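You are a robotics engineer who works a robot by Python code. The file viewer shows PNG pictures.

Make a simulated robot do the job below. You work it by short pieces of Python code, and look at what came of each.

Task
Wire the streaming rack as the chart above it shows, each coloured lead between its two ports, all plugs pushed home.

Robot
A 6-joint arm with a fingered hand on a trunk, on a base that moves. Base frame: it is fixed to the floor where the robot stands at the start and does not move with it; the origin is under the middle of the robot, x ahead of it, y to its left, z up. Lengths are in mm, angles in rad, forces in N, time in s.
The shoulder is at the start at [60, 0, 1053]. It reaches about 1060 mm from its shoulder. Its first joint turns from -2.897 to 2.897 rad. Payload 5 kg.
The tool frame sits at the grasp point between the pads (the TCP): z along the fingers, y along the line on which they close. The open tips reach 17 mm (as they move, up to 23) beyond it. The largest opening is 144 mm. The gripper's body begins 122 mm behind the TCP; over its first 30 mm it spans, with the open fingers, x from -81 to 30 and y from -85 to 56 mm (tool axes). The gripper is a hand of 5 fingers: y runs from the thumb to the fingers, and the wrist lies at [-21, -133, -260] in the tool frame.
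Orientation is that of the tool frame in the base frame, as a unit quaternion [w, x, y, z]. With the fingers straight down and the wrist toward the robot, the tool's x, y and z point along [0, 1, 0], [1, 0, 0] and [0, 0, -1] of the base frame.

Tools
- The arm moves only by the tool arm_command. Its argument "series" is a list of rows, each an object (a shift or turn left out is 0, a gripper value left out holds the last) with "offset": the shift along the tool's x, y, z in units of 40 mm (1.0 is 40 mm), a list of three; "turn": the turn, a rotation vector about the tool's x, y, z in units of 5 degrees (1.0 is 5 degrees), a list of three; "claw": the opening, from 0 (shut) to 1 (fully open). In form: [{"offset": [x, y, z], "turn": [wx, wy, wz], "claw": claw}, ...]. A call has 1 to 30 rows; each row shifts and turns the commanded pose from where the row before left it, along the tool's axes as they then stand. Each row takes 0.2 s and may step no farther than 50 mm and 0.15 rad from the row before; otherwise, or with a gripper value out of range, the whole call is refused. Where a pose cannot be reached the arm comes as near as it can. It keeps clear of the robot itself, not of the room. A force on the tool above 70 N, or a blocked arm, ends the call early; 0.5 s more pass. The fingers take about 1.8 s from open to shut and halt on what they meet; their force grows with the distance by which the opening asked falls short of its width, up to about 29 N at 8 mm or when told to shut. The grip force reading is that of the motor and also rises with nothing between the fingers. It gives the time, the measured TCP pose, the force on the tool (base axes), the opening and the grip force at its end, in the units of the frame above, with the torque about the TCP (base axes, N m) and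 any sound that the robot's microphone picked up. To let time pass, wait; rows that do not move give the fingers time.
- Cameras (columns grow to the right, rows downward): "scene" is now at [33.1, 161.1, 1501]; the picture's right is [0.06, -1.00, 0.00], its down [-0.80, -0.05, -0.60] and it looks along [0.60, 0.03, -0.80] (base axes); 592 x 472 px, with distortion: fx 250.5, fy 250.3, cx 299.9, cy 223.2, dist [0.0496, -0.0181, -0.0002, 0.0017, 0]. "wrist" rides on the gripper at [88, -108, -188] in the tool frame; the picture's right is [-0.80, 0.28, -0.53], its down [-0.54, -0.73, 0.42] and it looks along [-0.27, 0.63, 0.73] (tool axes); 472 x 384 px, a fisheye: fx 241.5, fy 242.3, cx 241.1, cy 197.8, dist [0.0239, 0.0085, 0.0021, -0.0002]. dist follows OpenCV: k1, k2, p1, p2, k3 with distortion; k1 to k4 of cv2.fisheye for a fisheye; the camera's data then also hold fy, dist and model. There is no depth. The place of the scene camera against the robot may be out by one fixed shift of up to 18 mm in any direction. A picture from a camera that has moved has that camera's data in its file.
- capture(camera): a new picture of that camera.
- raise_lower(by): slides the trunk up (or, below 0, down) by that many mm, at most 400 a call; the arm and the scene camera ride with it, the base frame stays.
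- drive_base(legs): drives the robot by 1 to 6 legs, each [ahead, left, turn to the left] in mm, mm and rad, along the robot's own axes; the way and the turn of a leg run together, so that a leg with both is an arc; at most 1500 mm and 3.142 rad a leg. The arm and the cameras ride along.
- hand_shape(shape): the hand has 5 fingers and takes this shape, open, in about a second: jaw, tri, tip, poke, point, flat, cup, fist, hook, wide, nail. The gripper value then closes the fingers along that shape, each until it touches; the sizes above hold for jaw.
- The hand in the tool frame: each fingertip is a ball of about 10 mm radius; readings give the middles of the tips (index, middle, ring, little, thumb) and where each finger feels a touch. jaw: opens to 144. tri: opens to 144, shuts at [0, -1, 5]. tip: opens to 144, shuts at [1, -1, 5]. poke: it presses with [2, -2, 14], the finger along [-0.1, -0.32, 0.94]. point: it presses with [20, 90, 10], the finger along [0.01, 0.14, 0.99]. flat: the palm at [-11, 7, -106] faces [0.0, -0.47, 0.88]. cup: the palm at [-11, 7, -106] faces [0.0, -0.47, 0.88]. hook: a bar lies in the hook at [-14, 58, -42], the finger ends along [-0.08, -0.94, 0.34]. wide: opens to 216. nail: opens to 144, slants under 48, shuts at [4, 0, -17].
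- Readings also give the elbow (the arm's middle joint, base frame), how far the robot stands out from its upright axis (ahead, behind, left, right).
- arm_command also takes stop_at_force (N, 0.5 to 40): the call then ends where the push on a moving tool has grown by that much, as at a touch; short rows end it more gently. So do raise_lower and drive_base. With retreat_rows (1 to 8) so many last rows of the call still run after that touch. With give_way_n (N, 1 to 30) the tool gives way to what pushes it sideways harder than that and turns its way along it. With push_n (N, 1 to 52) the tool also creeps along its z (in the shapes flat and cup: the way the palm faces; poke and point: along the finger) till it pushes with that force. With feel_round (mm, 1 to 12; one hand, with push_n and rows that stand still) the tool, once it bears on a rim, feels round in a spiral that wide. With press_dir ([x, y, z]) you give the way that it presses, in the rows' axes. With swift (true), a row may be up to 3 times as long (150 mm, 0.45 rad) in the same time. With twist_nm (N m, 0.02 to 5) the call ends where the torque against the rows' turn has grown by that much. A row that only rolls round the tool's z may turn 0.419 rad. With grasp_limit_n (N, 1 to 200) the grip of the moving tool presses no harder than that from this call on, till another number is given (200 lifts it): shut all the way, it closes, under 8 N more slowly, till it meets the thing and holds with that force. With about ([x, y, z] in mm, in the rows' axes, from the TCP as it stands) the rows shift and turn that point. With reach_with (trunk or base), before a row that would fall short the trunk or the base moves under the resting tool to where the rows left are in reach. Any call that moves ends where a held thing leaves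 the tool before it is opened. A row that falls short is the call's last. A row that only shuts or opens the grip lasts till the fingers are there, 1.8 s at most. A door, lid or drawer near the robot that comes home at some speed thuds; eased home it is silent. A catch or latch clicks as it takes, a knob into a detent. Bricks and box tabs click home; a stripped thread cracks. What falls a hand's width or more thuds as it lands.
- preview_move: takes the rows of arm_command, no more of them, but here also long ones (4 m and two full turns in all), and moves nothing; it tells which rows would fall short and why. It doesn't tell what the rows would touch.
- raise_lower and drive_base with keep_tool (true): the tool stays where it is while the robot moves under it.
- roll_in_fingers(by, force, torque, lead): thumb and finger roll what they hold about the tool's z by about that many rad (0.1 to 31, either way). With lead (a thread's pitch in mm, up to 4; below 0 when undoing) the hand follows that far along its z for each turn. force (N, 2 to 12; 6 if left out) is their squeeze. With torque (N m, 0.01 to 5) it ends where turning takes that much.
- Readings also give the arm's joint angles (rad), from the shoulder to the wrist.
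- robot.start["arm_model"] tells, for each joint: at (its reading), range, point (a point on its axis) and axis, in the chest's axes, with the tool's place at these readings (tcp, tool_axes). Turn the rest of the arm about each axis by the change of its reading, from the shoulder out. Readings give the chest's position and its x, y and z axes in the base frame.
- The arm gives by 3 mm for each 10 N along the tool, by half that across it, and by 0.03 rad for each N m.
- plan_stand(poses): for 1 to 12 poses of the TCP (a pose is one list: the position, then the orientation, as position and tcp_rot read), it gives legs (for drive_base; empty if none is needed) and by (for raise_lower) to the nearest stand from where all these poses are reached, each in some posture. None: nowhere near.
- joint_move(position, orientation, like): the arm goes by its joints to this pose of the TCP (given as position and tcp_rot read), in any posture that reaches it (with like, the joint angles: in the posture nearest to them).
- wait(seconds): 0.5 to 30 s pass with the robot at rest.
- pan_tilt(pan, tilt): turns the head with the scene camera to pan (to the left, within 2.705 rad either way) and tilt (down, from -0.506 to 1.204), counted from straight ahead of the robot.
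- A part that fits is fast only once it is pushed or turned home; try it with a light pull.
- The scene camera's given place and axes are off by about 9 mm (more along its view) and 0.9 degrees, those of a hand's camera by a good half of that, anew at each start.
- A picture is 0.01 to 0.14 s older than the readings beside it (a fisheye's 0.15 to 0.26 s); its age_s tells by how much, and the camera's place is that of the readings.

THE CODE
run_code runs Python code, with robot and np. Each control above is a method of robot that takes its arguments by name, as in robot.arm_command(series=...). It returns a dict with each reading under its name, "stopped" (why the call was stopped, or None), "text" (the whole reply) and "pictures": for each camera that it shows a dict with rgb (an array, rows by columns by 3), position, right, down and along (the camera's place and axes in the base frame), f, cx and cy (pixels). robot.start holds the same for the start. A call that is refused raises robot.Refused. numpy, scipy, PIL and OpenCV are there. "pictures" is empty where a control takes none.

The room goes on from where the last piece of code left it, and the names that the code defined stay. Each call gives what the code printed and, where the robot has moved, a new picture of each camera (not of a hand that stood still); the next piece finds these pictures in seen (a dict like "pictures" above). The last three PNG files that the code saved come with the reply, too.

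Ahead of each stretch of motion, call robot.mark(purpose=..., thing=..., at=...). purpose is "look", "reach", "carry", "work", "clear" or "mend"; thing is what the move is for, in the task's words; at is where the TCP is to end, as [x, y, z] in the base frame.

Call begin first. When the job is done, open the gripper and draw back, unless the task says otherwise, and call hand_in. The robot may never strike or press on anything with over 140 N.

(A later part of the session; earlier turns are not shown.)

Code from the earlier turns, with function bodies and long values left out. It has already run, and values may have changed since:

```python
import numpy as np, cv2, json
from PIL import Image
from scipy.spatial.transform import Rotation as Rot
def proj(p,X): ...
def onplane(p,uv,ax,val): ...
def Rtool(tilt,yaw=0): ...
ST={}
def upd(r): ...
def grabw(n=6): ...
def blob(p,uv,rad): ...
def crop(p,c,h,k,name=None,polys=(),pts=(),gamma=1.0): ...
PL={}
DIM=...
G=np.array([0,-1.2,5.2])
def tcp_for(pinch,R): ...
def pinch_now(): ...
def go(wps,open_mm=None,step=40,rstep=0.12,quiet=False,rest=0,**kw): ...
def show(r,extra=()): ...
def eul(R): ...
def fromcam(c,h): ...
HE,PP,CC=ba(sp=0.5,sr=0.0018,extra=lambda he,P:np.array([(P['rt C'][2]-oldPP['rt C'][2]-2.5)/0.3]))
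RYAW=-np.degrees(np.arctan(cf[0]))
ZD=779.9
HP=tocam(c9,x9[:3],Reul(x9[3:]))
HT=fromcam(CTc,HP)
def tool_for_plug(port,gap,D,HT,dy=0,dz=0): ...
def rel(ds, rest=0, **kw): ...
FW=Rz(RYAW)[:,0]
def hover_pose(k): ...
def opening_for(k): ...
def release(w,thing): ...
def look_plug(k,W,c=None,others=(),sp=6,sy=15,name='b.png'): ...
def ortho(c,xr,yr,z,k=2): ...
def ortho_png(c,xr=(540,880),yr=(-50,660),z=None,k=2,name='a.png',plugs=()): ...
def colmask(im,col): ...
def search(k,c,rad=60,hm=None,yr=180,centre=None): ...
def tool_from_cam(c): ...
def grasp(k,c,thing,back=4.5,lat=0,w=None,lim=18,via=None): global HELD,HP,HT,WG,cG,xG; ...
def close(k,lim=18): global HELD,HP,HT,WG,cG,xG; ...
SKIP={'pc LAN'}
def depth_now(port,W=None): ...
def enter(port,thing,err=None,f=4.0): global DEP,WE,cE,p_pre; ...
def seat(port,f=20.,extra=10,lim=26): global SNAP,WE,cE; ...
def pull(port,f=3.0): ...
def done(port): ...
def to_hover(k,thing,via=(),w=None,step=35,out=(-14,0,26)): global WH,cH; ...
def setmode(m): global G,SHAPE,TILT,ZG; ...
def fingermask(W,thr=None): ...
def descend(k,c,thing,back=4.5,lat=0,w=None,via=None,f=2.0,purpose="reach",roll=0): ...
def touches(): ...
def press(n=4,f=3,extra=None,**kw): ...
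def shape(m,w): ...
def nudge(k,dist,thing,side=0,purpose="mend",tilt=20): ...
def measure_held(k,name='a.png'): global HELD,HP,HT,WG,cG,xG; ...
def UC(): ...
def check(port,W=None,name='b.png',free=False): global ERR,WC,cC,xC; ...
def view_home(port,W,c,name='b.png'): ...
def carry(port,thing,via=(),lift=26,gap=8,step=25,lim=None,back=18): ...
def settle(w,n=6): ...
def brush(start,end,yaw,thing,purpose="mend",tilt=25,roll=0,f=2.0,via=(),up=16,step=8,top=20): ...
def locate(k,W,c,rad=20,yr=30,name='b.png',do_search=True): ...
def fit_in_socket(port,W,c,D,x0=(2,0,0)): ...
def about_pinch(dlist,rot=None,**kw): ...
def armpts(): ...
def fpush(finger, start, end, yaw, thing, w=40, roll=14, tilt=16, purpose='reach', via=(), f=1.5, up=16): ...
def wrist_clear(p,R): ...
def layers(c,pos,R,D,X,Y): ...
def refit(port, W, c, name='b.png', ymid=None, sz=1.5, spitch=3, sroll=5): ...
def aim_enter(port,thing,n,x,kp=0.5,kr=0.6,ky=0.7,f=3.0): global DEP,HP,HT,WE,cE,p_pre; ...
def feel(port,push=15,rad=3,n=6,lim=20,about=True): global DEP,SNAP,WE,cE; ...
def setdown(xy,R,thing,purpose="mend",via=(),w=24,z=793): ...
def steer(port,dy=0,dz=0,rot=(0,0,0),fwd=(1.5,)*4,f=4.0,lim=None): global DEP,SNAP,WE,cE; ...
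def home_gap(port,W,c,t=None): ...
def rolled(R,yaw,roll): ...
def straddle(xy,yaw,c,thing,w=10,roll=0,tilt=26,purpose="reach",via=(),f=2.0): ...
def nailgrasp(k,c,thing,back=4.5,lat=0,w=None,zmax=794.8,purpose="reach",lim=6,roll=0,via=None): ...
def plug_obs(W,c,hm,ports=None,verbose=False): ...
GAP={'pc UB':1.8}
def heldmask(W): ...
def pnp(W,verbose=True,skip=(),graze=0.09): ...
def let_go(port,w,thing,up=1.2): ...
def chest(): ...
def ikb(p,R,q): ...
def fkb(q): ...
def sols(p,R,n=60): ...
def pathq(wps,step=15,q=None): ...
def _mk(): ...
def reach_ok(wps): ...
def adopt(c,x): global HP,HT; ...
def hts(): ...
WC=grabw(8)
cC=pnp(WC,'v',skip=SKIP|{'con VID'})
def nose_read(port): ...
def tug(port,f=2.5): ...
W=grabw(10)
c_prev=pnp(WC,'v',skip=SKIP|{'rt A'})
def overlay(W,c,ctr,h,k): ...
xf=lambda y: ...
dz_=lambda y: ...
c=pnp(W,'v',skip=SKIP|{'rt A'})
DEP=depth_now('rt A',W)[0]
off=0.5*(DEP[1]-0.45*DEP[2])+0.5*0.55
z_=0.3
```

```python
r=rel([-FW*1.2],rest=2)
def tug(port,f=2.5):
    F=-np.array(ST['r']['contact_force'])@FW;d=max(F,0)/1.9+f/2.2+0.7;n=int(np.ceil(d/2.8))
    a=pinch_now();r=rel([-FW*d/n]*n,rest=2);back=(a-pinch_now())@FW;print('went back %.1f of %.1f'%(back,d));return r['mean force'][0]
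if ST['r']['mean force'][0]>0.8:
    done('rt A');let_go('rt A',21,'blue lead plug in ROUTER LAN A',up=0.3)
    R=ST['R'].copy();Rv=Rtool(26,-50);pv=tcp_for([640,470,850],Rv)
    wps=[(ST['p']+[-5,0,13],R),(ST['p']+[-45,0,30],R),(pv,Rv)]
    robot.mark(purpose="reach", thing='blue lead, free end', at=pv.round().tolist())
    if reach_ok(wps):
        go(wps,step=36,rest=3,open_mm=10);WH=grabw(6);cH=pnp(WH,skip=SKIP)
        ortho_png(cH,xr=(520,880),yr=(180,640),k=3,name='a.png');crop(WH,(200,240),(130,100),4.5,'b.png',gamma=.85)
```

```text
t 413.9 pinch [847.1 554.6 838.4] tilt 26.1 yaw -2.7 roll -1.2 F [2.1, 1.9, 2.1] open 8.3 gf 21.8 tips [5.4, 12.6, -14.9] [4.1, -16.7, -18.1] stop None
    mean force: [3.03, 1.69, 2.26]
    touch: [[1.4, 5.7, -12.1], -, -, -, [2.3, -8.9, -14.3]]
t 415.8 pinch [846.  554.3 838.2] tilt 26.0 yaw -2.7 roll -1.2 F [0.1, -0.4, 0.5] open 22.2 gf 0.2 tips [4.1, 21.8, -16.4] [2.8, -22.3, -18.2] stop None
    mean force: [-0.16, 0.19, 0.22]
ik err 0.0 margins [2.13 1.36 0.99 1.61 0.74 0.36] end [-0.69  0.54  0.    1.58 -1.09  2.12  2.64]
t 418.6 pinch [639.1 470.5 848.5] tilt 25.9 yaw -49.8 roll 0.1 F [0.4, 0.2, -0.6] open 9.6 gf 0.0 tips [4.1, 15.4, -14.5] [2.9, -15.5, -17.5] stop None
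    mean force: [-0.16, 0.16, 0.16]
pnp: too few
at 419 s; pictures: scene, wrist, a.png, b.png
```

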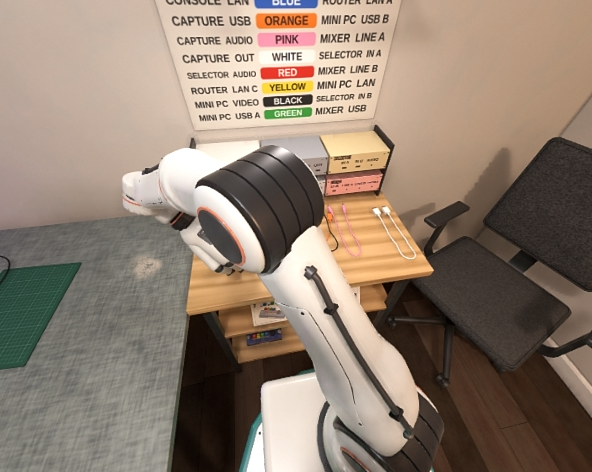

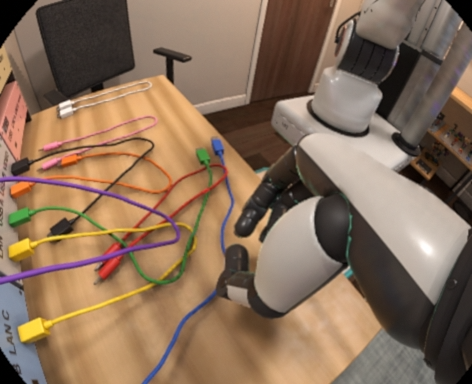

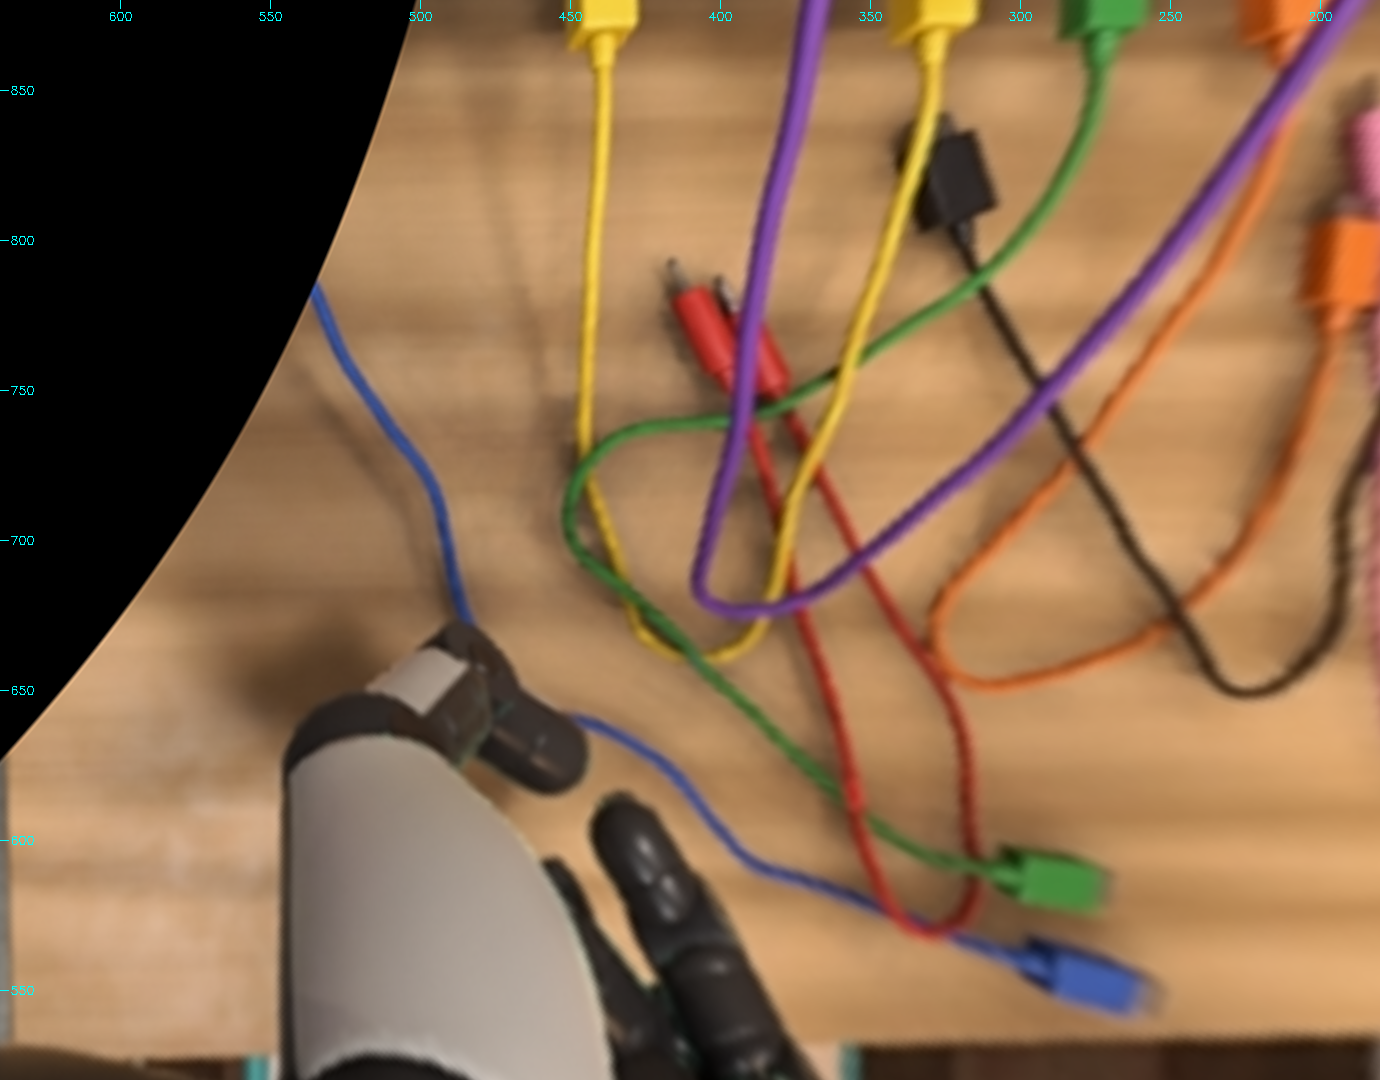

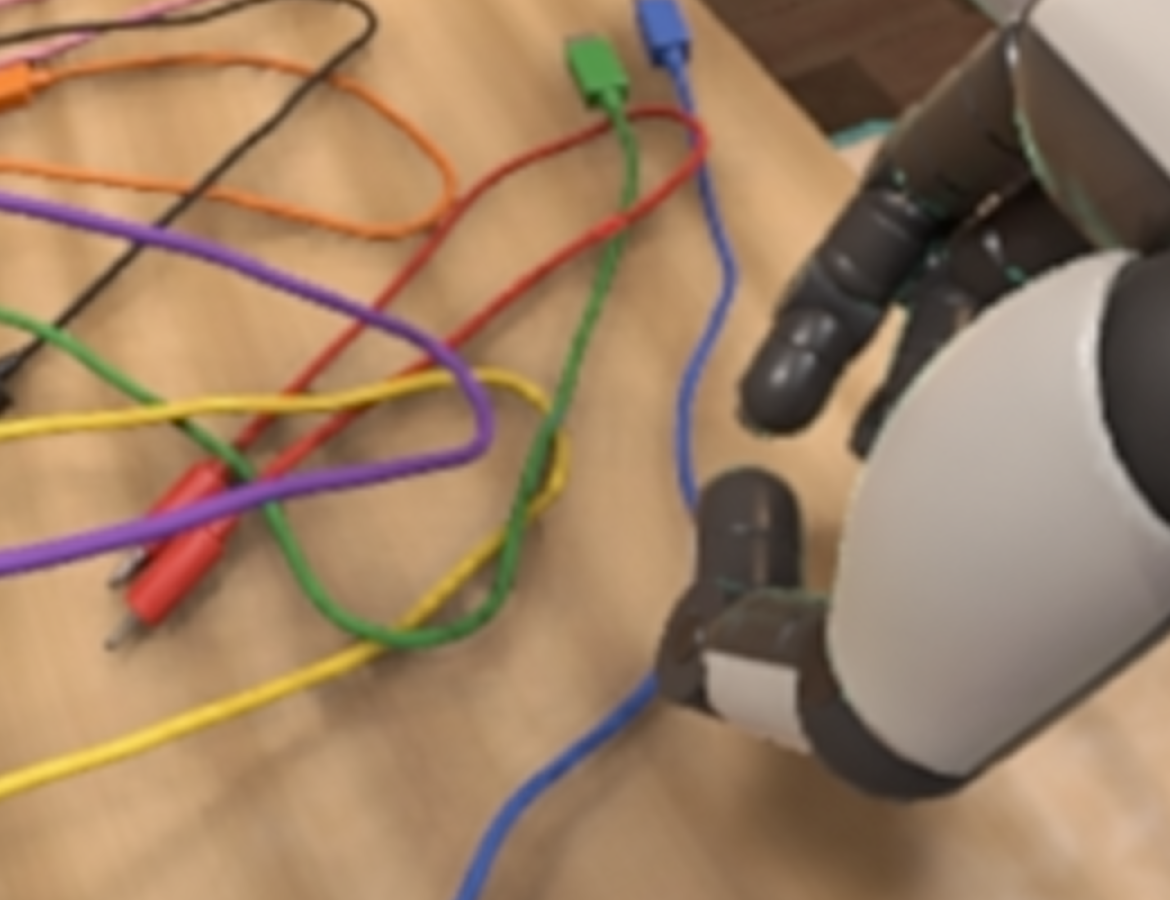

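```python
qn=np.array(ST['r']['joint angles'])
for xy in ((556,450),(575,500),(620,500),(660,530)):
    out=[]
    for yaw in (-50,-60,-70,-80,-90):
        R=Rtool(26,yaw);q,e=ikb(tcp_for([*xy,792],R),R,qn);out.append((yaw,round(q[6],2),round(e,1),wrist_clear(tcp_for([*xy,792],R),R)))
    print(xy,out)
q=qn.copy()
for yaw in range(-40,181,15):
    R=Rtool(26,yaw);q,e=ikb(tcp_for([600,400,800],R),R,q);print(yaw,q.round(2),round(e,1))
```

```text
(556, 450) [(-50, np.float64(2.92), np.float64(0.0), 288), (-60, np.float64(2.97), np.float64(0.0), 257), (-70, np.float64(3.0), np.float64(2.8), 226), (-80, np.float64(3.0), np.float64(12.0), 199), (-90, np.float64(3.0), np.float64(22.6), 178)]
(575, 500) [(-50, np.float64(2.87), np.float64(0.0), 270), (-60, np.float64(2.93), np.float64(0.0), 239), (-70, np.float64(2.99), np.float64(0.0), 209), (-80, np.float64(3.0), np.float64(7.9), 182), (-90, np.float64(3.0), np.float64(19.1), 156)]
(620, 500) [(-50, np.float64(2.79), np.float64(0.0), 225), (-60, np.float64(2.83), np.float64(0.0), 194), (-70, np.float64(2.89), np.float64(0.0), 164), (-80, np.float64(2.96), np.float64(0.0), 138), (-90, np.float64(3.0), np.float64(5.7), 111)]
(660, 530) [(-50, np.float64(2.68), np.float64(0.0), 185), (-60, np.float64(2.72), np.float64(0.0), 154), (-70, np.float64(2.76), np.float64(0.0), 124), (-80, np.float64(2.82), np.float64(0.0), 98), (-90, np.float64(2.91), np.float64(0.0), 75)]
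-40 [-0.68  0.38  0.    1.97 -1.01  1.73  2.8 ] 0.0
-25 [-0.73  0.28  0.    2.11 -1.08  1.58  2.76] 0.0
-10 [-0.76  0.18  0.    2.26 -1.16  1.42  2.73] 0.0
5 [-0.77  0.07  0.    2.4  -1.25  1.24  2.69] 0.0
20 [-0.73 -0.05  0.    2.54 -1.37  1.04  2.65] 0.0
35 [-0.65 -0.12  0.    2.57 -1.38  0.87  2.47] 17.1
50 [-0.5  -0.17  0.    2.57 -1.26  0.6   2.14] 33.7
65 [-0.27 -0.2   0.    2.57 -0.71  0.24  1.38] 39.0
80 [-0.06 -0.16  0.    2.57  1.03  0.28 -0.73] 30.9
95 [ 0.07 -0.1   0.    2.57  1.25  0.55 -1.39] 12.7
110 [ 0.15 -0.03  0.    2.51  1.13  0.76 -1.64] 0.0
125 [ 0.17  0.09  0.    2.37  0.88  0.97 -1.76] 0.0
140 [ 0.16  0.2   0.    2.22  0.67  1.16 -1.88] 0.0
155 [ 0.12  0.3   0.    2.08  0.48  1.34 -2.  ] 0.0
170 [ 0.07  0.4   0.    1.94  0.29  1.51 -2.14] 0.0
at 419 s; pictures: none, as the robot has not moved
```

```python
def try_stand(dx,dy):
    out=[]
    tests=[('conLAN',[848,555,935],0),('capUSB',[853,320,936],0),('selAUD',[858,38,935],0),('mxB',[858,62,840],0),('b2',[556,450,792],-92),('g2',[587,295,792],-95),('w2',[790,-20,792],4),('red+',[600,200,792],45),('red++',[620,150,792],70),('k',[600,150,792],0),('n',[825,124,792],-12)]
    for nm,X,yaw in tests:
        R=Rtool(26,yaw);q,e=ikb(tcp_for(np.array(X,float)-[dx,dy,0],R),R,[-.3,.5,0,1.6,-1.15,1.5,2.4])
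        out.append('%s j4 %.2f j6 %.2f j7 %.2f%s'%(nm,q[3],q[5],q[6],'' if e<.5 else ' FAIL %.0f'%e))
    print(dx,dy);print('   '+'\n   '.join(out))
for d in ((0,0),(-70,0),(-110,0)): try_stand(*d)
```

```text
0 0
   conLAN j4 1.17 j6 1.80 j7 1.98
   capUSB j4 1.65 j6 1.35 j7 2.04
   selAUD j4 1.70 j6 0.89 j7 1.81
   mxB j4 1.81 j6 0.78 j7 2.14
   b2 j4 1.61 j6 2.18 j7 3.00 FAIL 25
   g2 j4 1.78 j6 1.98 j7 3.00 FAIL 6
   w2 j4 2.01 j6 0.48 j7 2.37
   red+ j4 2.57 j6 0.21 j7 -0.02 FAIL 43
   red++ j4 2.50 j6 0.66 j7 -1.63
   k j4 2.57 j6 0.85 j7 2.50 FAIL 18
   n j4 1.87 j6 1.01 j7 2.41
-70 0
   conLAN j4 0.79 j6 1.89 j7 1.79
   capUSB j4 1.38 j6 1.38 j7 1.93
   selAUD j4 1.43 j6 0.97 j7 1.72
   mxB j4 1.55 j6 0.85 j7 2.01
   b2 j4 1.41 j6 2.24 j7 3.00 FAIL 6
   g2 j4 1.53 j6 2.11 j7 2.92
   w2 j4 1.78 j6 0.54 j7 2.18
   red+ j4 2.57 j6 -0.13 j7 0.78 FAIL 5
   red++ j4 2.34 j6 -0.58 j7 1.91
   k j4 2.45 j6 0.79 j7 2.64
   n j4 1.60 j6 1.07 j7 2.28
-110 0
   conLAN j4 0.31 j6 2.08 j7 1.51
   capUSB j4 1.20 j6 1.43 j7 1.85
   selAUD j4 1.25 j6 1.04 j7 1.65
   mxB j4 1.37 j6 0.91 j7 1.92
   b2 j4 1.26 j6 2.32 j7 2.94
   g2 j4 1.35 j6 2.22 j7 2.83
   w2 j4 1.63 j6 0.59 j7 2.08
   red+ j4 2.48 j6 -0.15 j7 0.61
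   red++ j4 2.23 j6 -0.54 j7 1.96
   k j4 2.34 j6 0.79 j7 2.60
   n j4 1.43 j6 1.12 j7 2.19
at 419 s; pictures: none, as the robot has not moved
```

```python
robot.mark(purpose="reach", thing='blue lead, free end', at=(ST['p']+[-70,0,0]).round().tolist())
r=upd(robot.drive_base(legs=[[-70,0,0]]));show(r,('robot x',))
Rv=Rtool(26,-80);pv=tcp_for([590,392,812],Rv)
if reach_ok([(pv,Rv)]):
    go([(pv,Rv)],step=28,rest=3,open_mm=13);WH=grabw(6);cH=pnp(WH,skip=SKIP)
    def tips_png(W,c,h=55,z=ZD+2,k=8,name='a.png'):
        pt_,Rt_=tool_from_cam(c);t=W['tips'];g=pt_+Rt_@G;x0,y0=round(g[0]),round(g[1])
        o=ortho_png(c,xr=(x0-h,x0+h),yr=(y0-h,y0+h),z=z,k=k,name=None)
        for a in (t[0],t[4]):
            q=pt_+Rt_@a;cv2.circle(o,(int((y0+h-q[1])*k),int((x0+h-q[0])*k)),int(8.5*k),(0,255,0),1)
        Image.fromarray(o).save(name);print('pinch by cam',g.round(1),'picture centre',x0,y0)
    tips_png(WH,cH)
```

```text
t 419.7 pinch [568.1 467.5 846.9] tilt 26.0 yaw -50.0 roll -0.0 F [0.8, 0.0, 0.0] open 9.6 gf 0.0 tips [4.1, 15.4, -14.5] [2.9, -15.5, -17.5] stop None
    robot x, y, heading: [76.6, 273.2, 0.001]
ik err 0.0 margins [2.21 1.39 1.   1.8  0.67 0.17] end [-0.44  0.67  0.    1.46 -0.95  2.19  2.83]
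t 421.6 pinch [589.5 393.8 814.4] tilt 25.8 yaw -80.2 roll -0.3 F [-0.7, -0.4, -0.1] open 11.1 gf 0.0 tips [5.5, 17.0, -15.4] [3.1, -17.8, -16.5] stop None
    mean force: [0.3, 0.02, -0.42]
pnp: too few
pinch by cam [589.8 394.9 814.9] picture centre 590 395
at 422 s; pictures: scene, wrist, a.png
```

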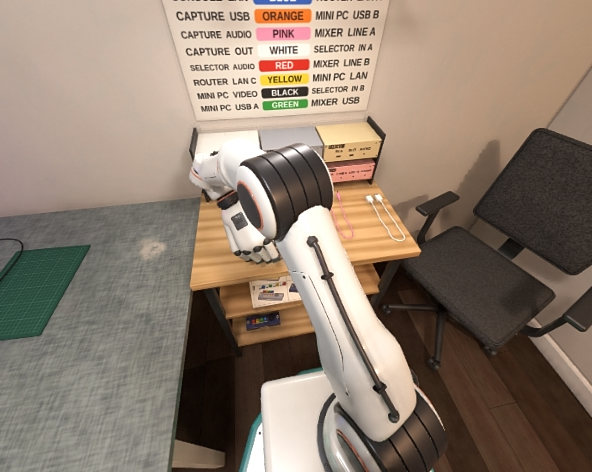

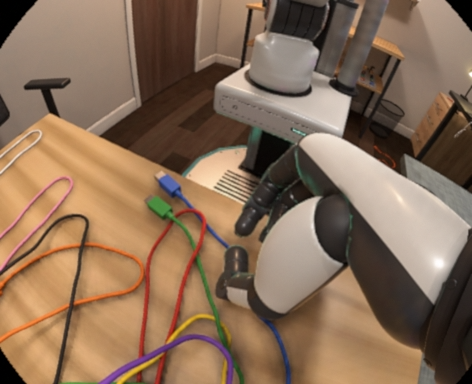

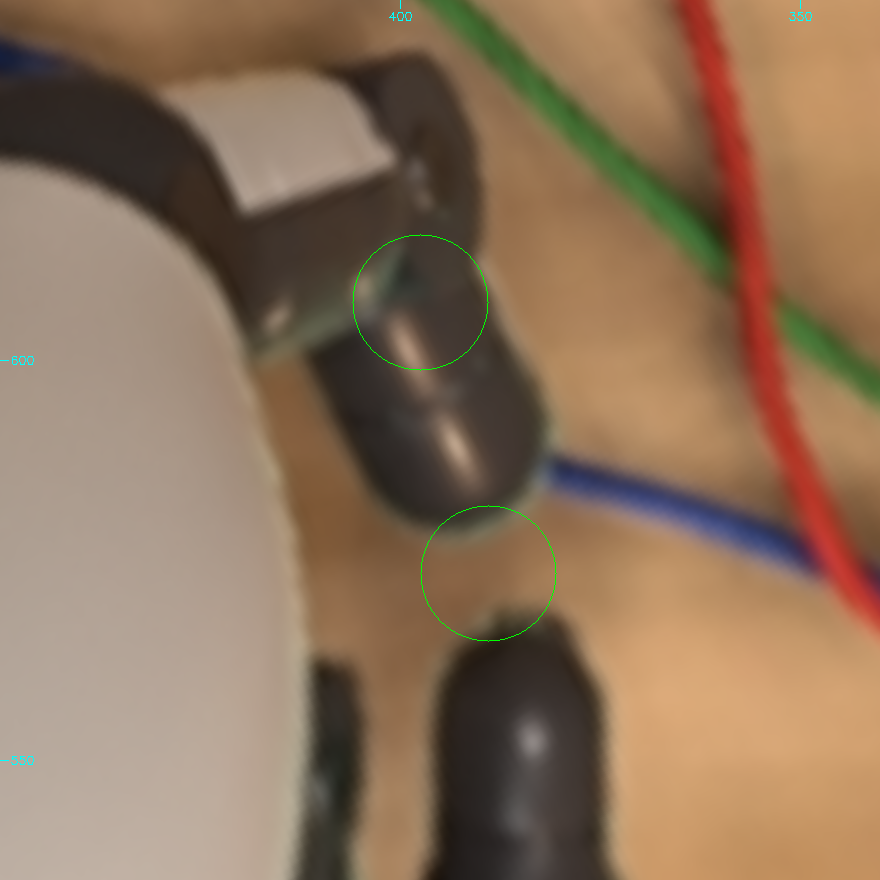

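```python
r=straddle([586,381],-85,cH,'blue lead (cord)',w=13,roll=0.5,f=2.8)
if pinch_now()[2]>793.5: r=press(3,f=3.5);touches()
r=press(5,f=3.5,extra={'claw':0.0},grasp_limit_n=6);touches();W1=grabw(3)
robot.mark(purpose="carry", thing='blue lead (cord), draw its plug to a free place', at=(ST['p']+[-30,200,20]).round().tolist())
r=rel([[-3,1,5],[-7,4,6],[-8,6,4]],rest=3)
W=grabw(4);Image.fromarray(np.hstack([crop(W1,UC()-[20,10],(65,55),6,gamma=.7),crop(W,UC()-[20,10],(65,55),6,gamma=.7)])).save('b.png')
```

```text
ik err 0.0 margins [2.46 1.37 1.09 1.98 0.73 0.08] end [-0.4   0.69  0.    1.48 -0.88  2.13  2.92]
t 424.0 pinch [583.9 379.3 791.7] tilt 26.2 yaw -85.0 roll -0.2 F [0.1, 1.0, 0.0] open 12.9 gf 0.0 tips [4.1, 17.3, -15.8] [2.7, -18.8, -18.2] stop stopped in row 9: the force on the tool changed by as much as was asked; the commanded pose now lies on the row's line, as far along as the tool got
    touch: [-, -, -, -, [-1.5, -9.5, -6.7]]
    stopped in row 9: the force on the tool changed by as much as was asked; the commanded pose now lies on the row's line, as far along as the tool got
   thumb [593.2 379.5 780.3]
t 426.1 pinch [584.4 379.6 791.5] tilt 26.2 yaw -84.9 roll -0.3 F [0.7, 0.1, 3.5] open 0.0 gf 5.6 tips [4.1, 7.2, -14.9] [4.2, -10.7, -17.7] stop None
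    mean force: [0.62, 0.39, 3.82]
    torque: [0.01, 0.01, -0.03]
    touch: [[-1.1, 0.3, -7.4], -, -, -, [-2.8, -6.8, -6.8]]
   index [583.9 378.9 780.9]
   thumb [590.9 380.8 779.6]
t 427.5 pinch [566.9 390.3 805.2] tilt 26.3 yaw -85.0 roll -0.2 F [0.5, -0.1, 0.7] open 0.0 gf 3.1 tips [6.3, 6.7, -14.8] [3.8, -10.4, -17.4] stop None
    mean force: [0.19, 0.21, 0.26]
at 428 s; pictures: scene, wrist, b.png
```

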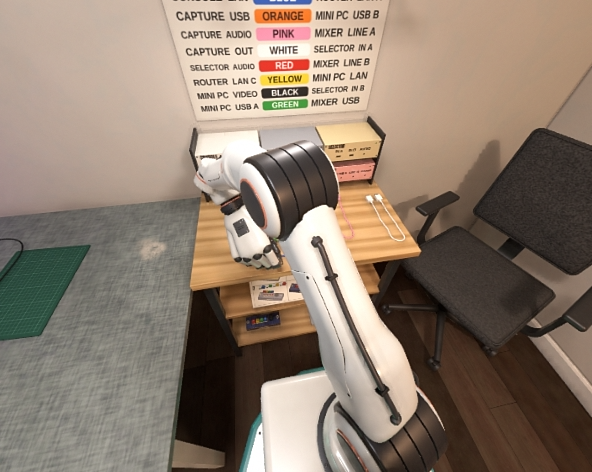

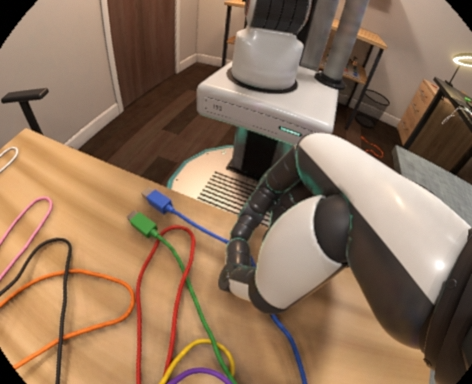

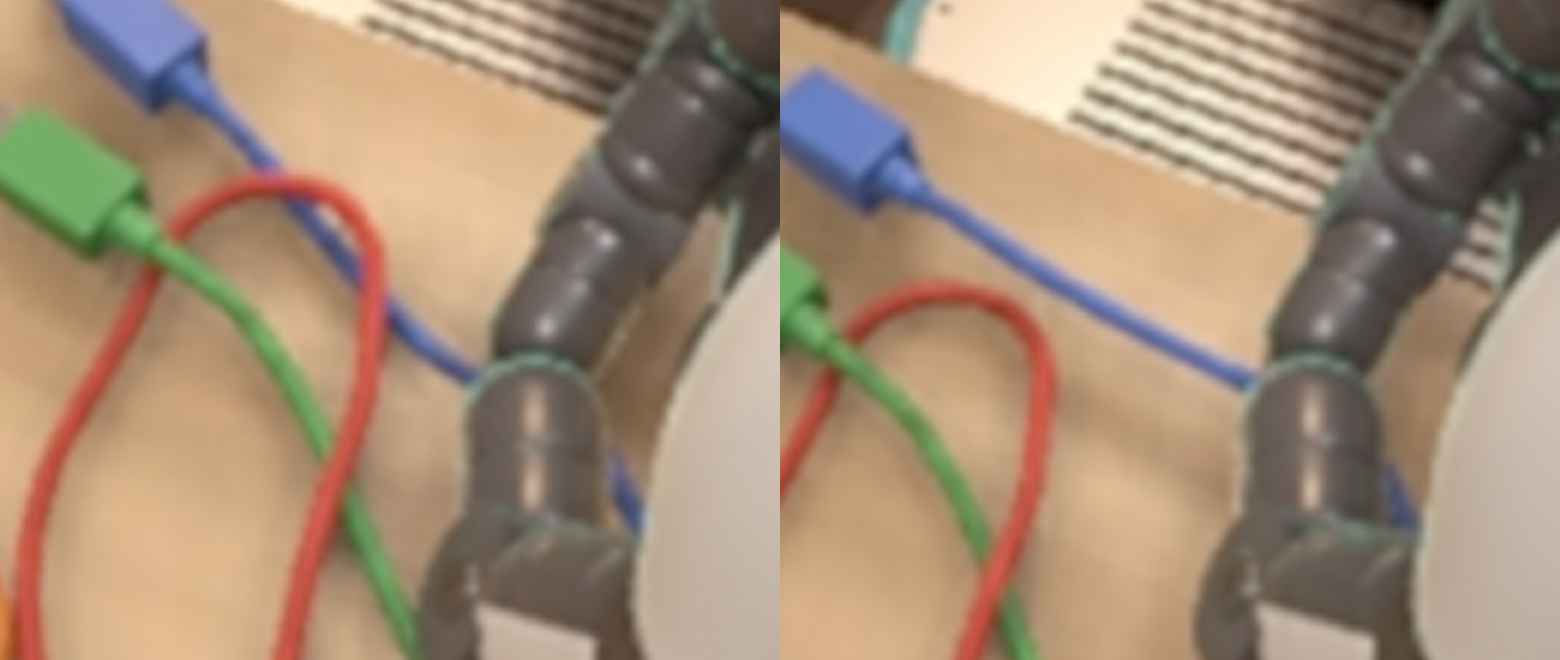

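```python
P_=lambda x,y,z,yaw,tilt=26:(tcp_for([x,y,z],Rtool(tilt,yaw)),Rtool(tilt,yaw))
wps=[P_(552,420,808,-76),P_(553,470,810,-70),P_(615,535,812,-70),P_(600,585,812,-62),P_(555,618,806,-58)]
robot.mark(purpose="carry", thing='blue lead (cord), draw its plug to a free place', at=wps[-1][0].round().tolist())
if reach_ok(wps):
    go(wps,step=20,rest=3);W=grabw(5);c=pnp(W,skip=SKIP);ortho_png(c,xr=(520,880),yr=(180,660),k=2.5,name='a.png')
```

```text
ik err 0.0 margins [2.02 1.12 0.96 1.65 0.32 0.09] end [-0.84  0.91  0.    1.07 -1.14  2.47  2.63]
t 431.4 pinch [556.  618.7 807. ] tilt 26.2 yaw -57.9 roll -0.2 F [-0.2, -0.1, -0.5] open 0.0 gf 3.4 tips [4.7, 7.2, -14.6] [2.6, -9.6, -16.6] stop None
    mean force: [-0.19, 0.02, 0.08]
pnp: too few
at 431 s; pictures: scene, wrist, a.png
```

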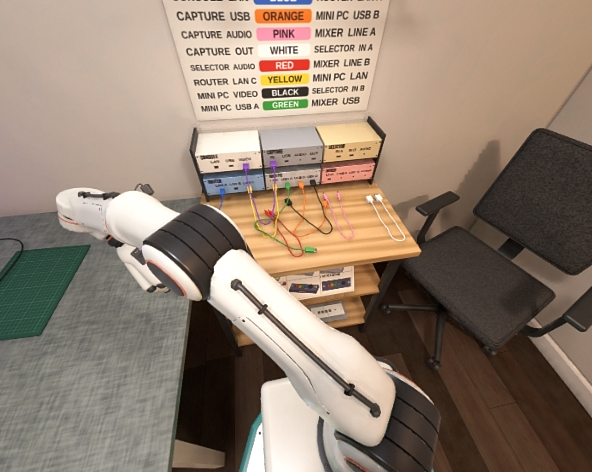

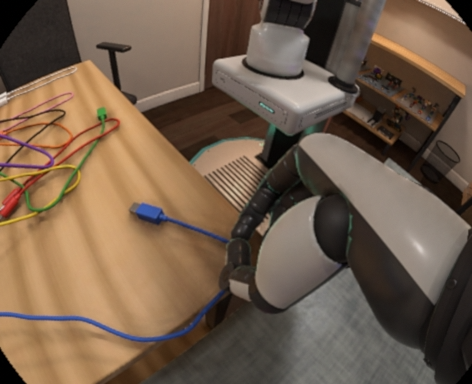

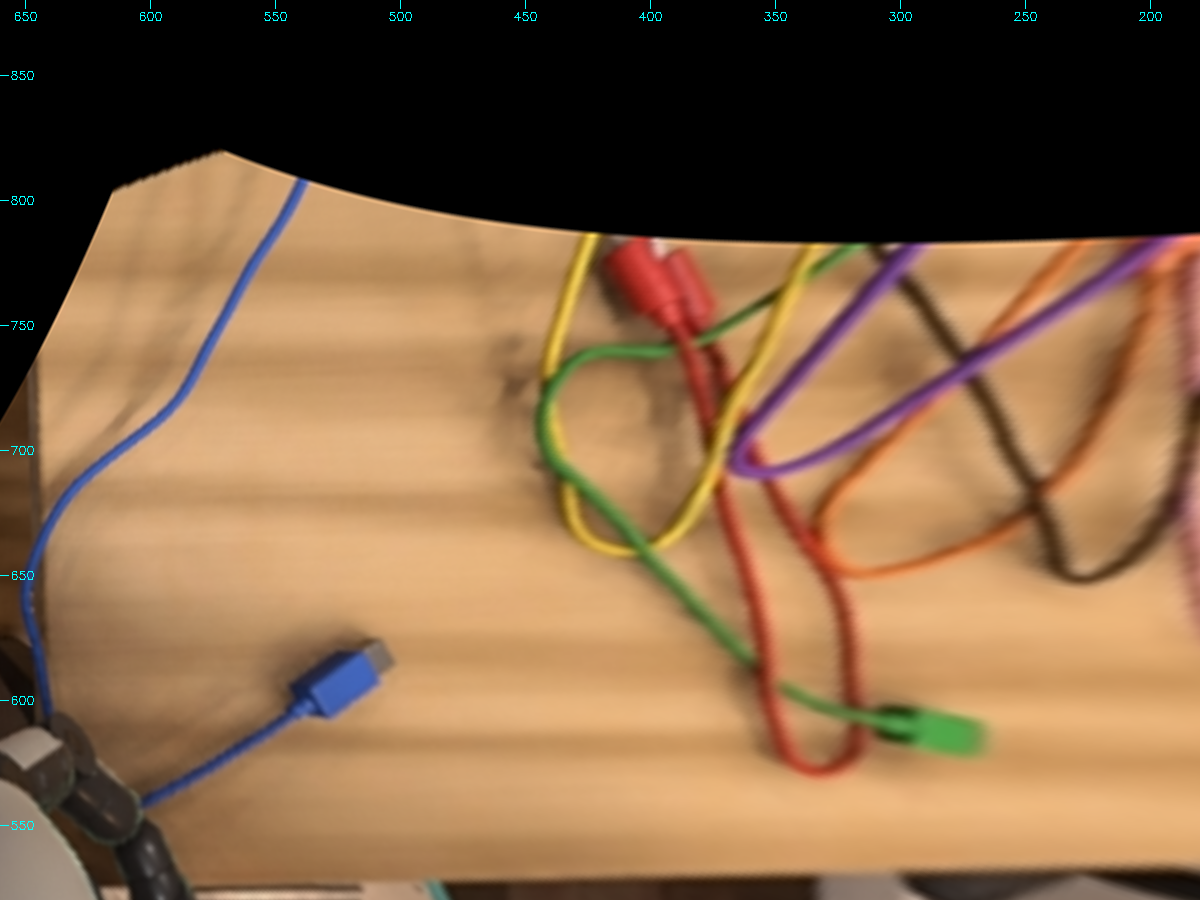

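```python
PL['b2']['pos']=np.array([607,526,ZD+5.75]);PL['b2']['yaw']=-58.
go([P_(558,604,798,-58)],step=14,quiet=True)
r=upd(robot.arm_command(series=[{'claw':14/144}]))
th='blue lead plug for CONSOLE LAN'
to_hover('b2',th,w=24,out=(2,-6,17),step=24);locate('b2',WH,cH,rad=25,yr=30)
```

```text
ik err 0.0 margins [2.05 1.2  1.1  1.73 0.45 0.36] end [-0.73  0.82  0.    1.2  -1.13  2.35  2.62]
t 435.5 pinch [594.4 544.7 815.2] tilt 25.9 yaw -58.0 roll 0.0 F [0.7, -1.0, -0.1] open 21.0 gf 0.1 tips [3.8, 22.6, -16.0] [2.8, -23.4, -16.6] stop None
    mean force: [0.11, -0.34, 0.04]
pnp: too few
search b2 score 0.85 [604. 504. -84.]
b2 [604.  504.4 785.6 -81.7] moved [ 0.   0.4 -0.   2.3] rms 6.5
at 436 s; pictures: scene, wrist, b.png
```

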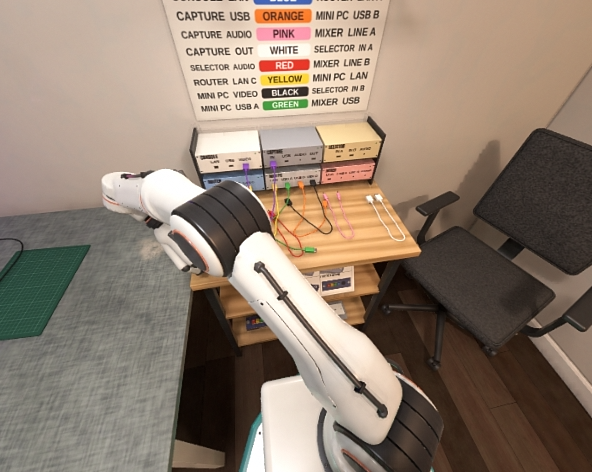

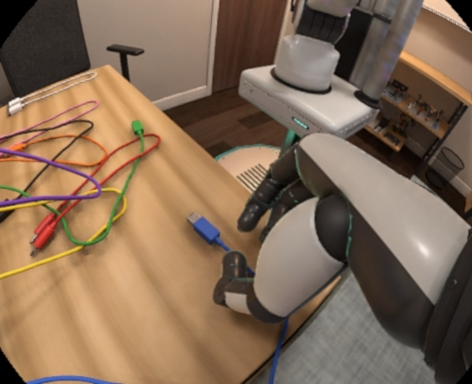

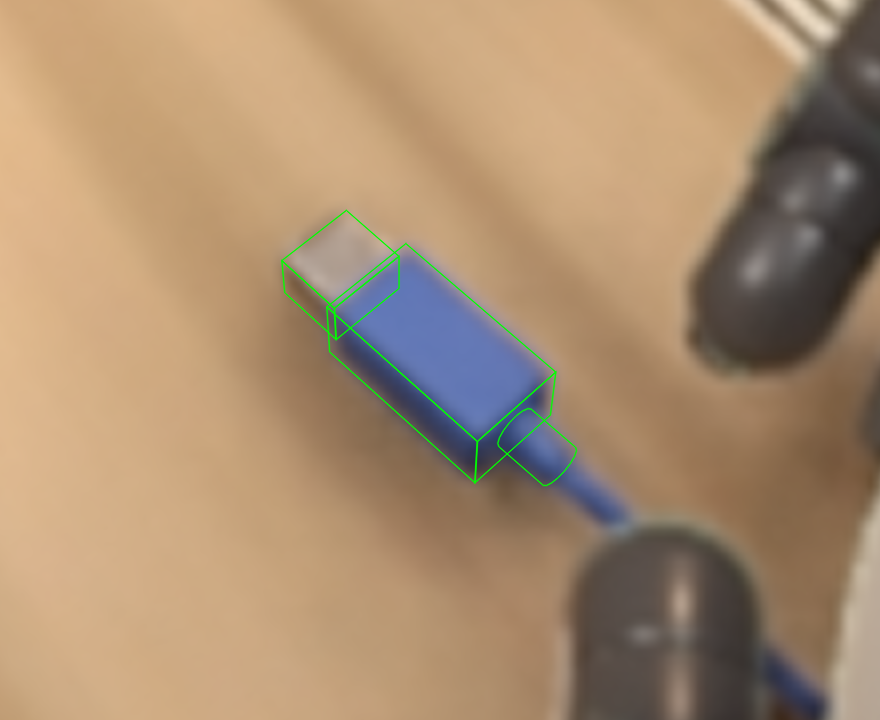

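```python
ok=nailgrasp('b2',cH,th,back=4,w=24,roll=1);print(hts())
if ok and 8<ST['r']['opening']<15 and abs(HT[0][1])<3.5:
    p,R=tool_for_plug('con LAN',16,DIM['lan'],HT)
    Rm=Rot.from_rotvec(Rot.from_matrix(ST['R']@R.T).as_rotvec()*.3).as_matrix()@R
    carry('con LAN',th,via=[(p+[-100,-25,-30],Rm)],lift=26,gap=16,lim=7,back=20,step=32);touches();print(hts(),'readings',nose_read('con LAN').round(1))
```

```text
ik err 0.0 margins [2.16 1.17 1.08 1.75 0.44 0.16] end [-0.58  0.89  0.    1.13 -0.97  2.39  2.84]
t 438.9 pinch [602.2 506.9 791.3] tilt 25.6 yaw -81.7 roll -1.3 F [-0.5, 0.6, 0.3] open 21.0 gf 0.1 tips [3.8, 22.6, -16.0] [3.4, -22.9, -18.3] stop stopped in row 12: the force on the tool changed by as much as was asked; the commanded pose now lies on the row's line, as far along as the tool got
    touch: [[-3.2, 14.8, -6.5], -, -, -, -]
    stopped in row 12: the force on the tool changed by as much as was asked; the commanded pose now lies on the row's line, as far along as the tool got
aim [603.5 508.3 791.5]
   index [587.4 505.7 778.5]
t 441.6 pinch [602.9 507.6 790.9] tilt 25.7 yaw -81.8 roll -1.2 F [-1.4, 0.8, 3.0] open 11.9 gf 6.0 tips [5.3, 14.8, -16.3] [2.6, -16.7, -19.0] stop None
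    mean force: [-0.73, 0.02, 3.09]
    torque: [0.02, 0.05, 0.02]
    touch: [[1.3, 10.7, -13.8], -, -, -, [3.8, -7.6, -18.3]]
   index [592.1 506.  786.8]
   thumb [610.1 508.3 792.3]
pnp: too few
held [603.4 504.9 785.6 -79.8  -0.1   0.1] rms 6.9 in tool [  3.4   0.6 -10.1] yaw vs hand 1.8
[np.float64(13.0), np.float64(18.1)]
ik err 0.0 margins [2.18 1.19 0.91 1.49 0.34 0.21] end [-0.63  0.79  0.    0.94 -1.33  1.84  1.87]
t 445.4 pinch [823.1 555.  933.1] tilt 25.9 yaw -0.8 roll -1.1 F [-0.3, -0.2, 0.3] open 11.1 gf 2.9 tips [4.0, 16.6, -16.2] [3.0, -16.7, -18.1] stop None
    mean force: [0.83, 0.29, -0.32]
    touch: [[3.8, 7.4, -16.0], -, -, -, [3.0, -7.4, -17.9]]
pnp n 5 shift px [0.18 0.43] d [ 0.  -0.3 -0.1] [ 0.5 -0.4  0.5] rms 0.23
nose rigid [-14.    0.4  -0.2] [ 0.1  0.1 -0. ]  refit [-13.8   0.8  -0.2] [-0.1  1.7  6.4] rms 7.6
   index [824.2 547.3 932.1]
   thumb [822.9 562.1 933.8]
[np.float64(16.0), np.float64(17.4)] readings [-15.   -0.1  -0.6]
at 445 s; pictures: scene, wrist, c.png, b.png
```

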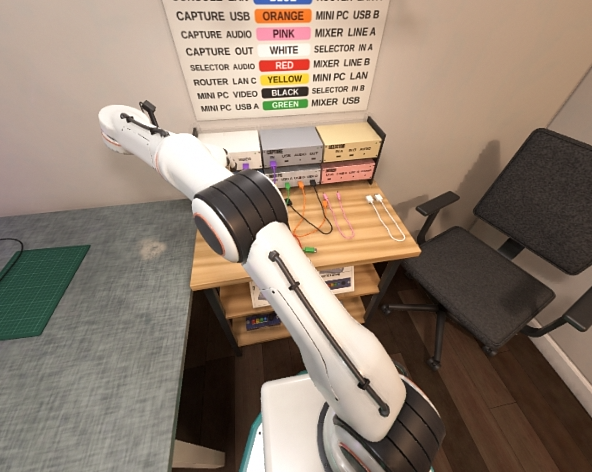

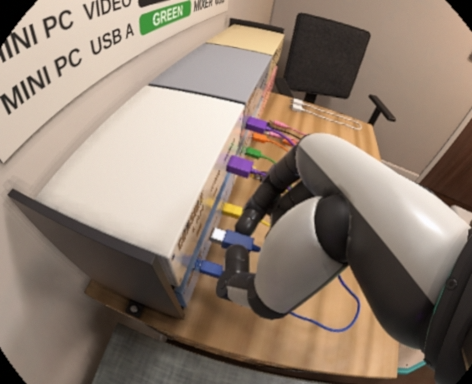

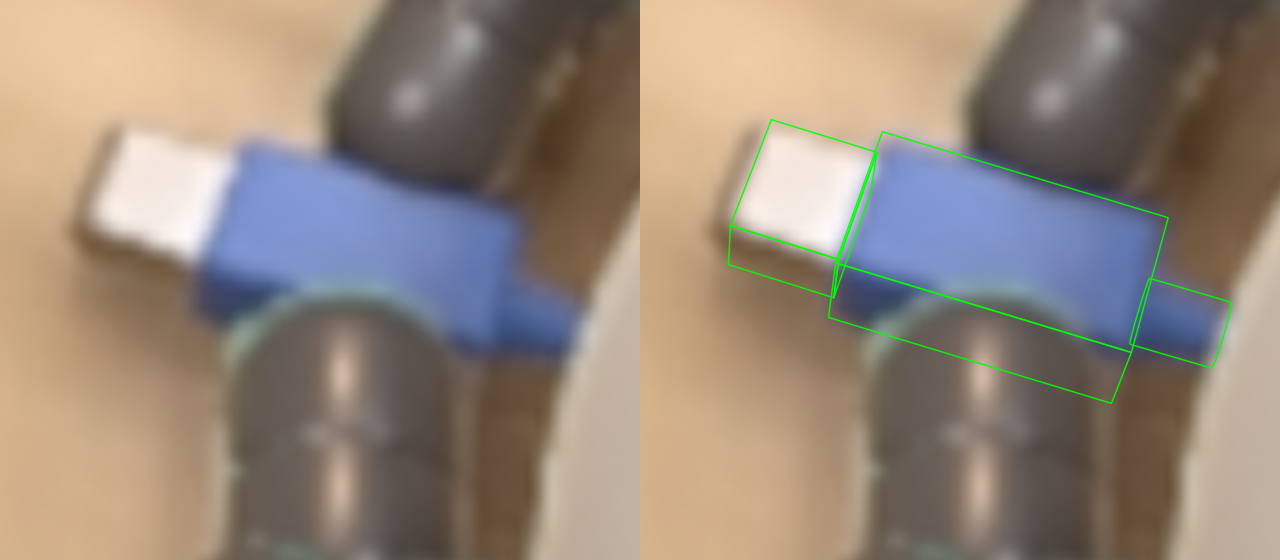

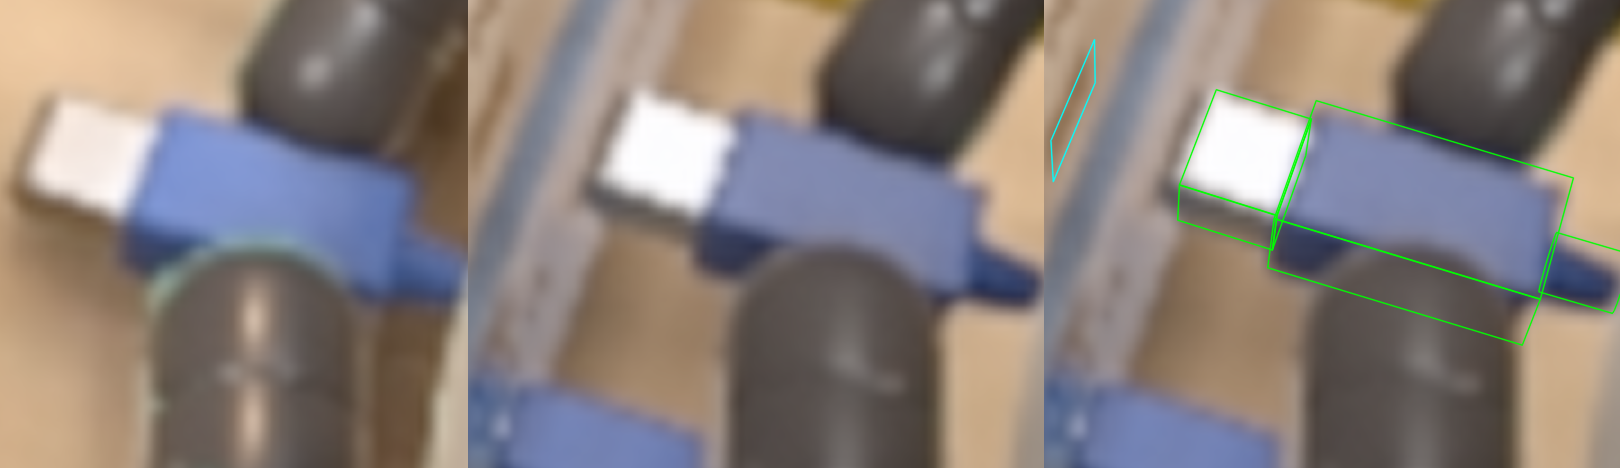

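```python
pp,Rp=fromcam(cC,HP);e0=eul(Rp);xa=np.r_[pp,e0+[-1,2.5,0]];adopt(cC,xa);print(depth_now('con LAN',WC)[0].round(1))
robot.mark(purpose="work", thing='blue lead plug into CONSOLE LAN', at=(ST['p']+FW*25).round().tolist())
steer('con LAN',dy=0.1,dz=-0.4,rot=(0.7,-1.5,0),fwd=(3,3.5,2.5,1.3,0.01,0.01,0.01),f=4,lim=8);print(hts(),'readings',nose_read('con LAN').round(1))
W=grabw(8);c=pnp(W,'v',skip=SKIP|{'con LAN'})
```

```text
[-14.    0.    0.8]
t 447.6 pinch [831.1 555.1 932.4] tilt 24.5 yaw -0.2 roll -1.2 F [0.1, -0.2, 0.3] open 11.2 gf 3.4 tips [4.0, 16.6, -16.2] [3.0, -16.7, -18.1] stop None
    mean force: [0.05, -0.04, -0.25]
    torque: [0.0, 0.04, 0.05]
    touch: [[4.0, 8.3, -16.0], -, -, -, [3.5, -7.0, -18.5]]
nose [-5.4 -0.7 -0.2] snap False
[np.float64(16.1), np.float64(18.2)] readings [-7.1 -0.3 -0.9]
   pc LAN [-1.31  0.73] rms 8.2
   rt C [0.41 0.  ] rms 5.4
   cap IN [-0.02  0.28] rms 10.2
   con VID [0.57 0.4 ] rms 8.7
   rt A [-0.25 -0.39] rms 6.6
[('s cap BL', [0.5, 1.8], np.float64(0.09)), ('s con L0', [-0.2, 0.6], np.float64(0.18)), ('pc LAN', [-1.3, 0.7], None), ('rt C', [0.4, 0.0], None), ('cap IN', [-0.0, 0.3], None), ('con VID', [0.6, 0.4], None), ('rt A', [-0.3, -0.4], None)]
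pnp n 5 shift px [-0.02  0.4 ] d [ 0.1 -0.4 -0.1] [-0.4 -0.6 -0.9] rms 0.3
at 448 s; pictures: scene, wrist, b.png
```

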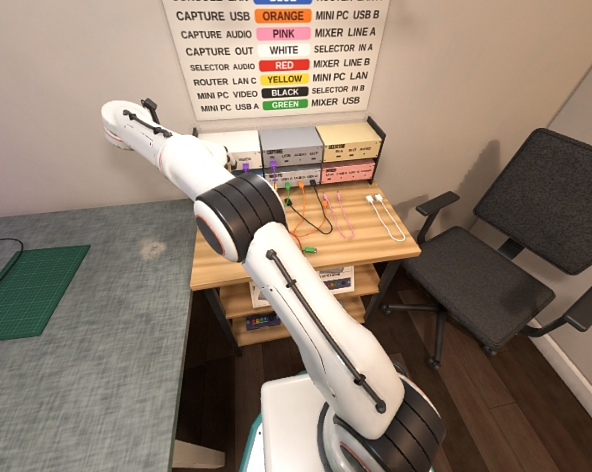

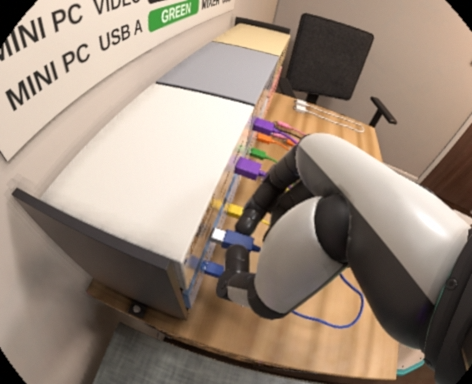

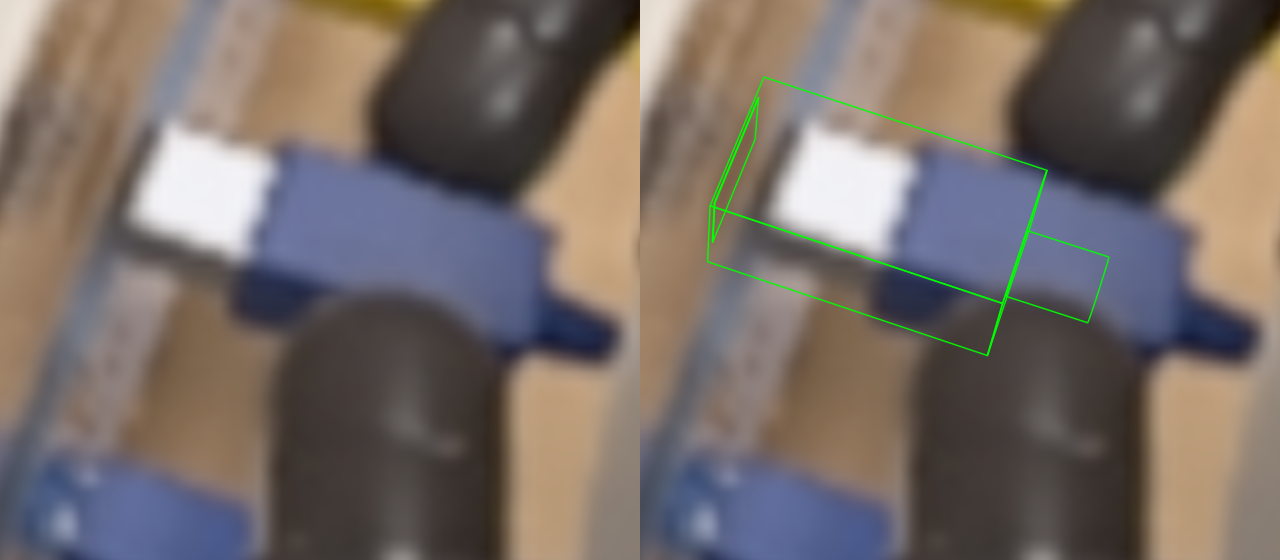

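```python
steer('con LAN',dy=0.7,dz=0.2,fwd=(1.2,)+(1.5,)*8,f=3.8,lim=9);print(hts(),'readings',nose_read('con LAN').round(1))
```

```text
t 449.8 pinch [841.  554.3 934. ] tilt 24.6 yaw -0.3 roll -1.1 F [0.8, -0.7, 0.1] open 10.0 gf 7.9 tips [3.6, 14.7, -16.5] [3.0, -16.7, -18.1] stop stopped in row 8: the force on the tool changed by as much as was asked; the commanded pose now lies on the row's line, as far along as the tool got
    torque: [-0.01, -0.01, 0.02]
    touch: [[3.7, 7.4, -15.1], -, -, -, [3.0, -7.9, -17.8]]
    stopped in row 8: the force on the tool changed by as much as was asked; the commanded pose now lies on the row's line, as far along as the tool got
nose [ 2.5 -0.   0.6] snap False
[np.float64(15.2), np.float64(17.3)] readings [ 2.8 -1.4  0.7]
at 450 s; pictures: scene, wrist, b.png
```

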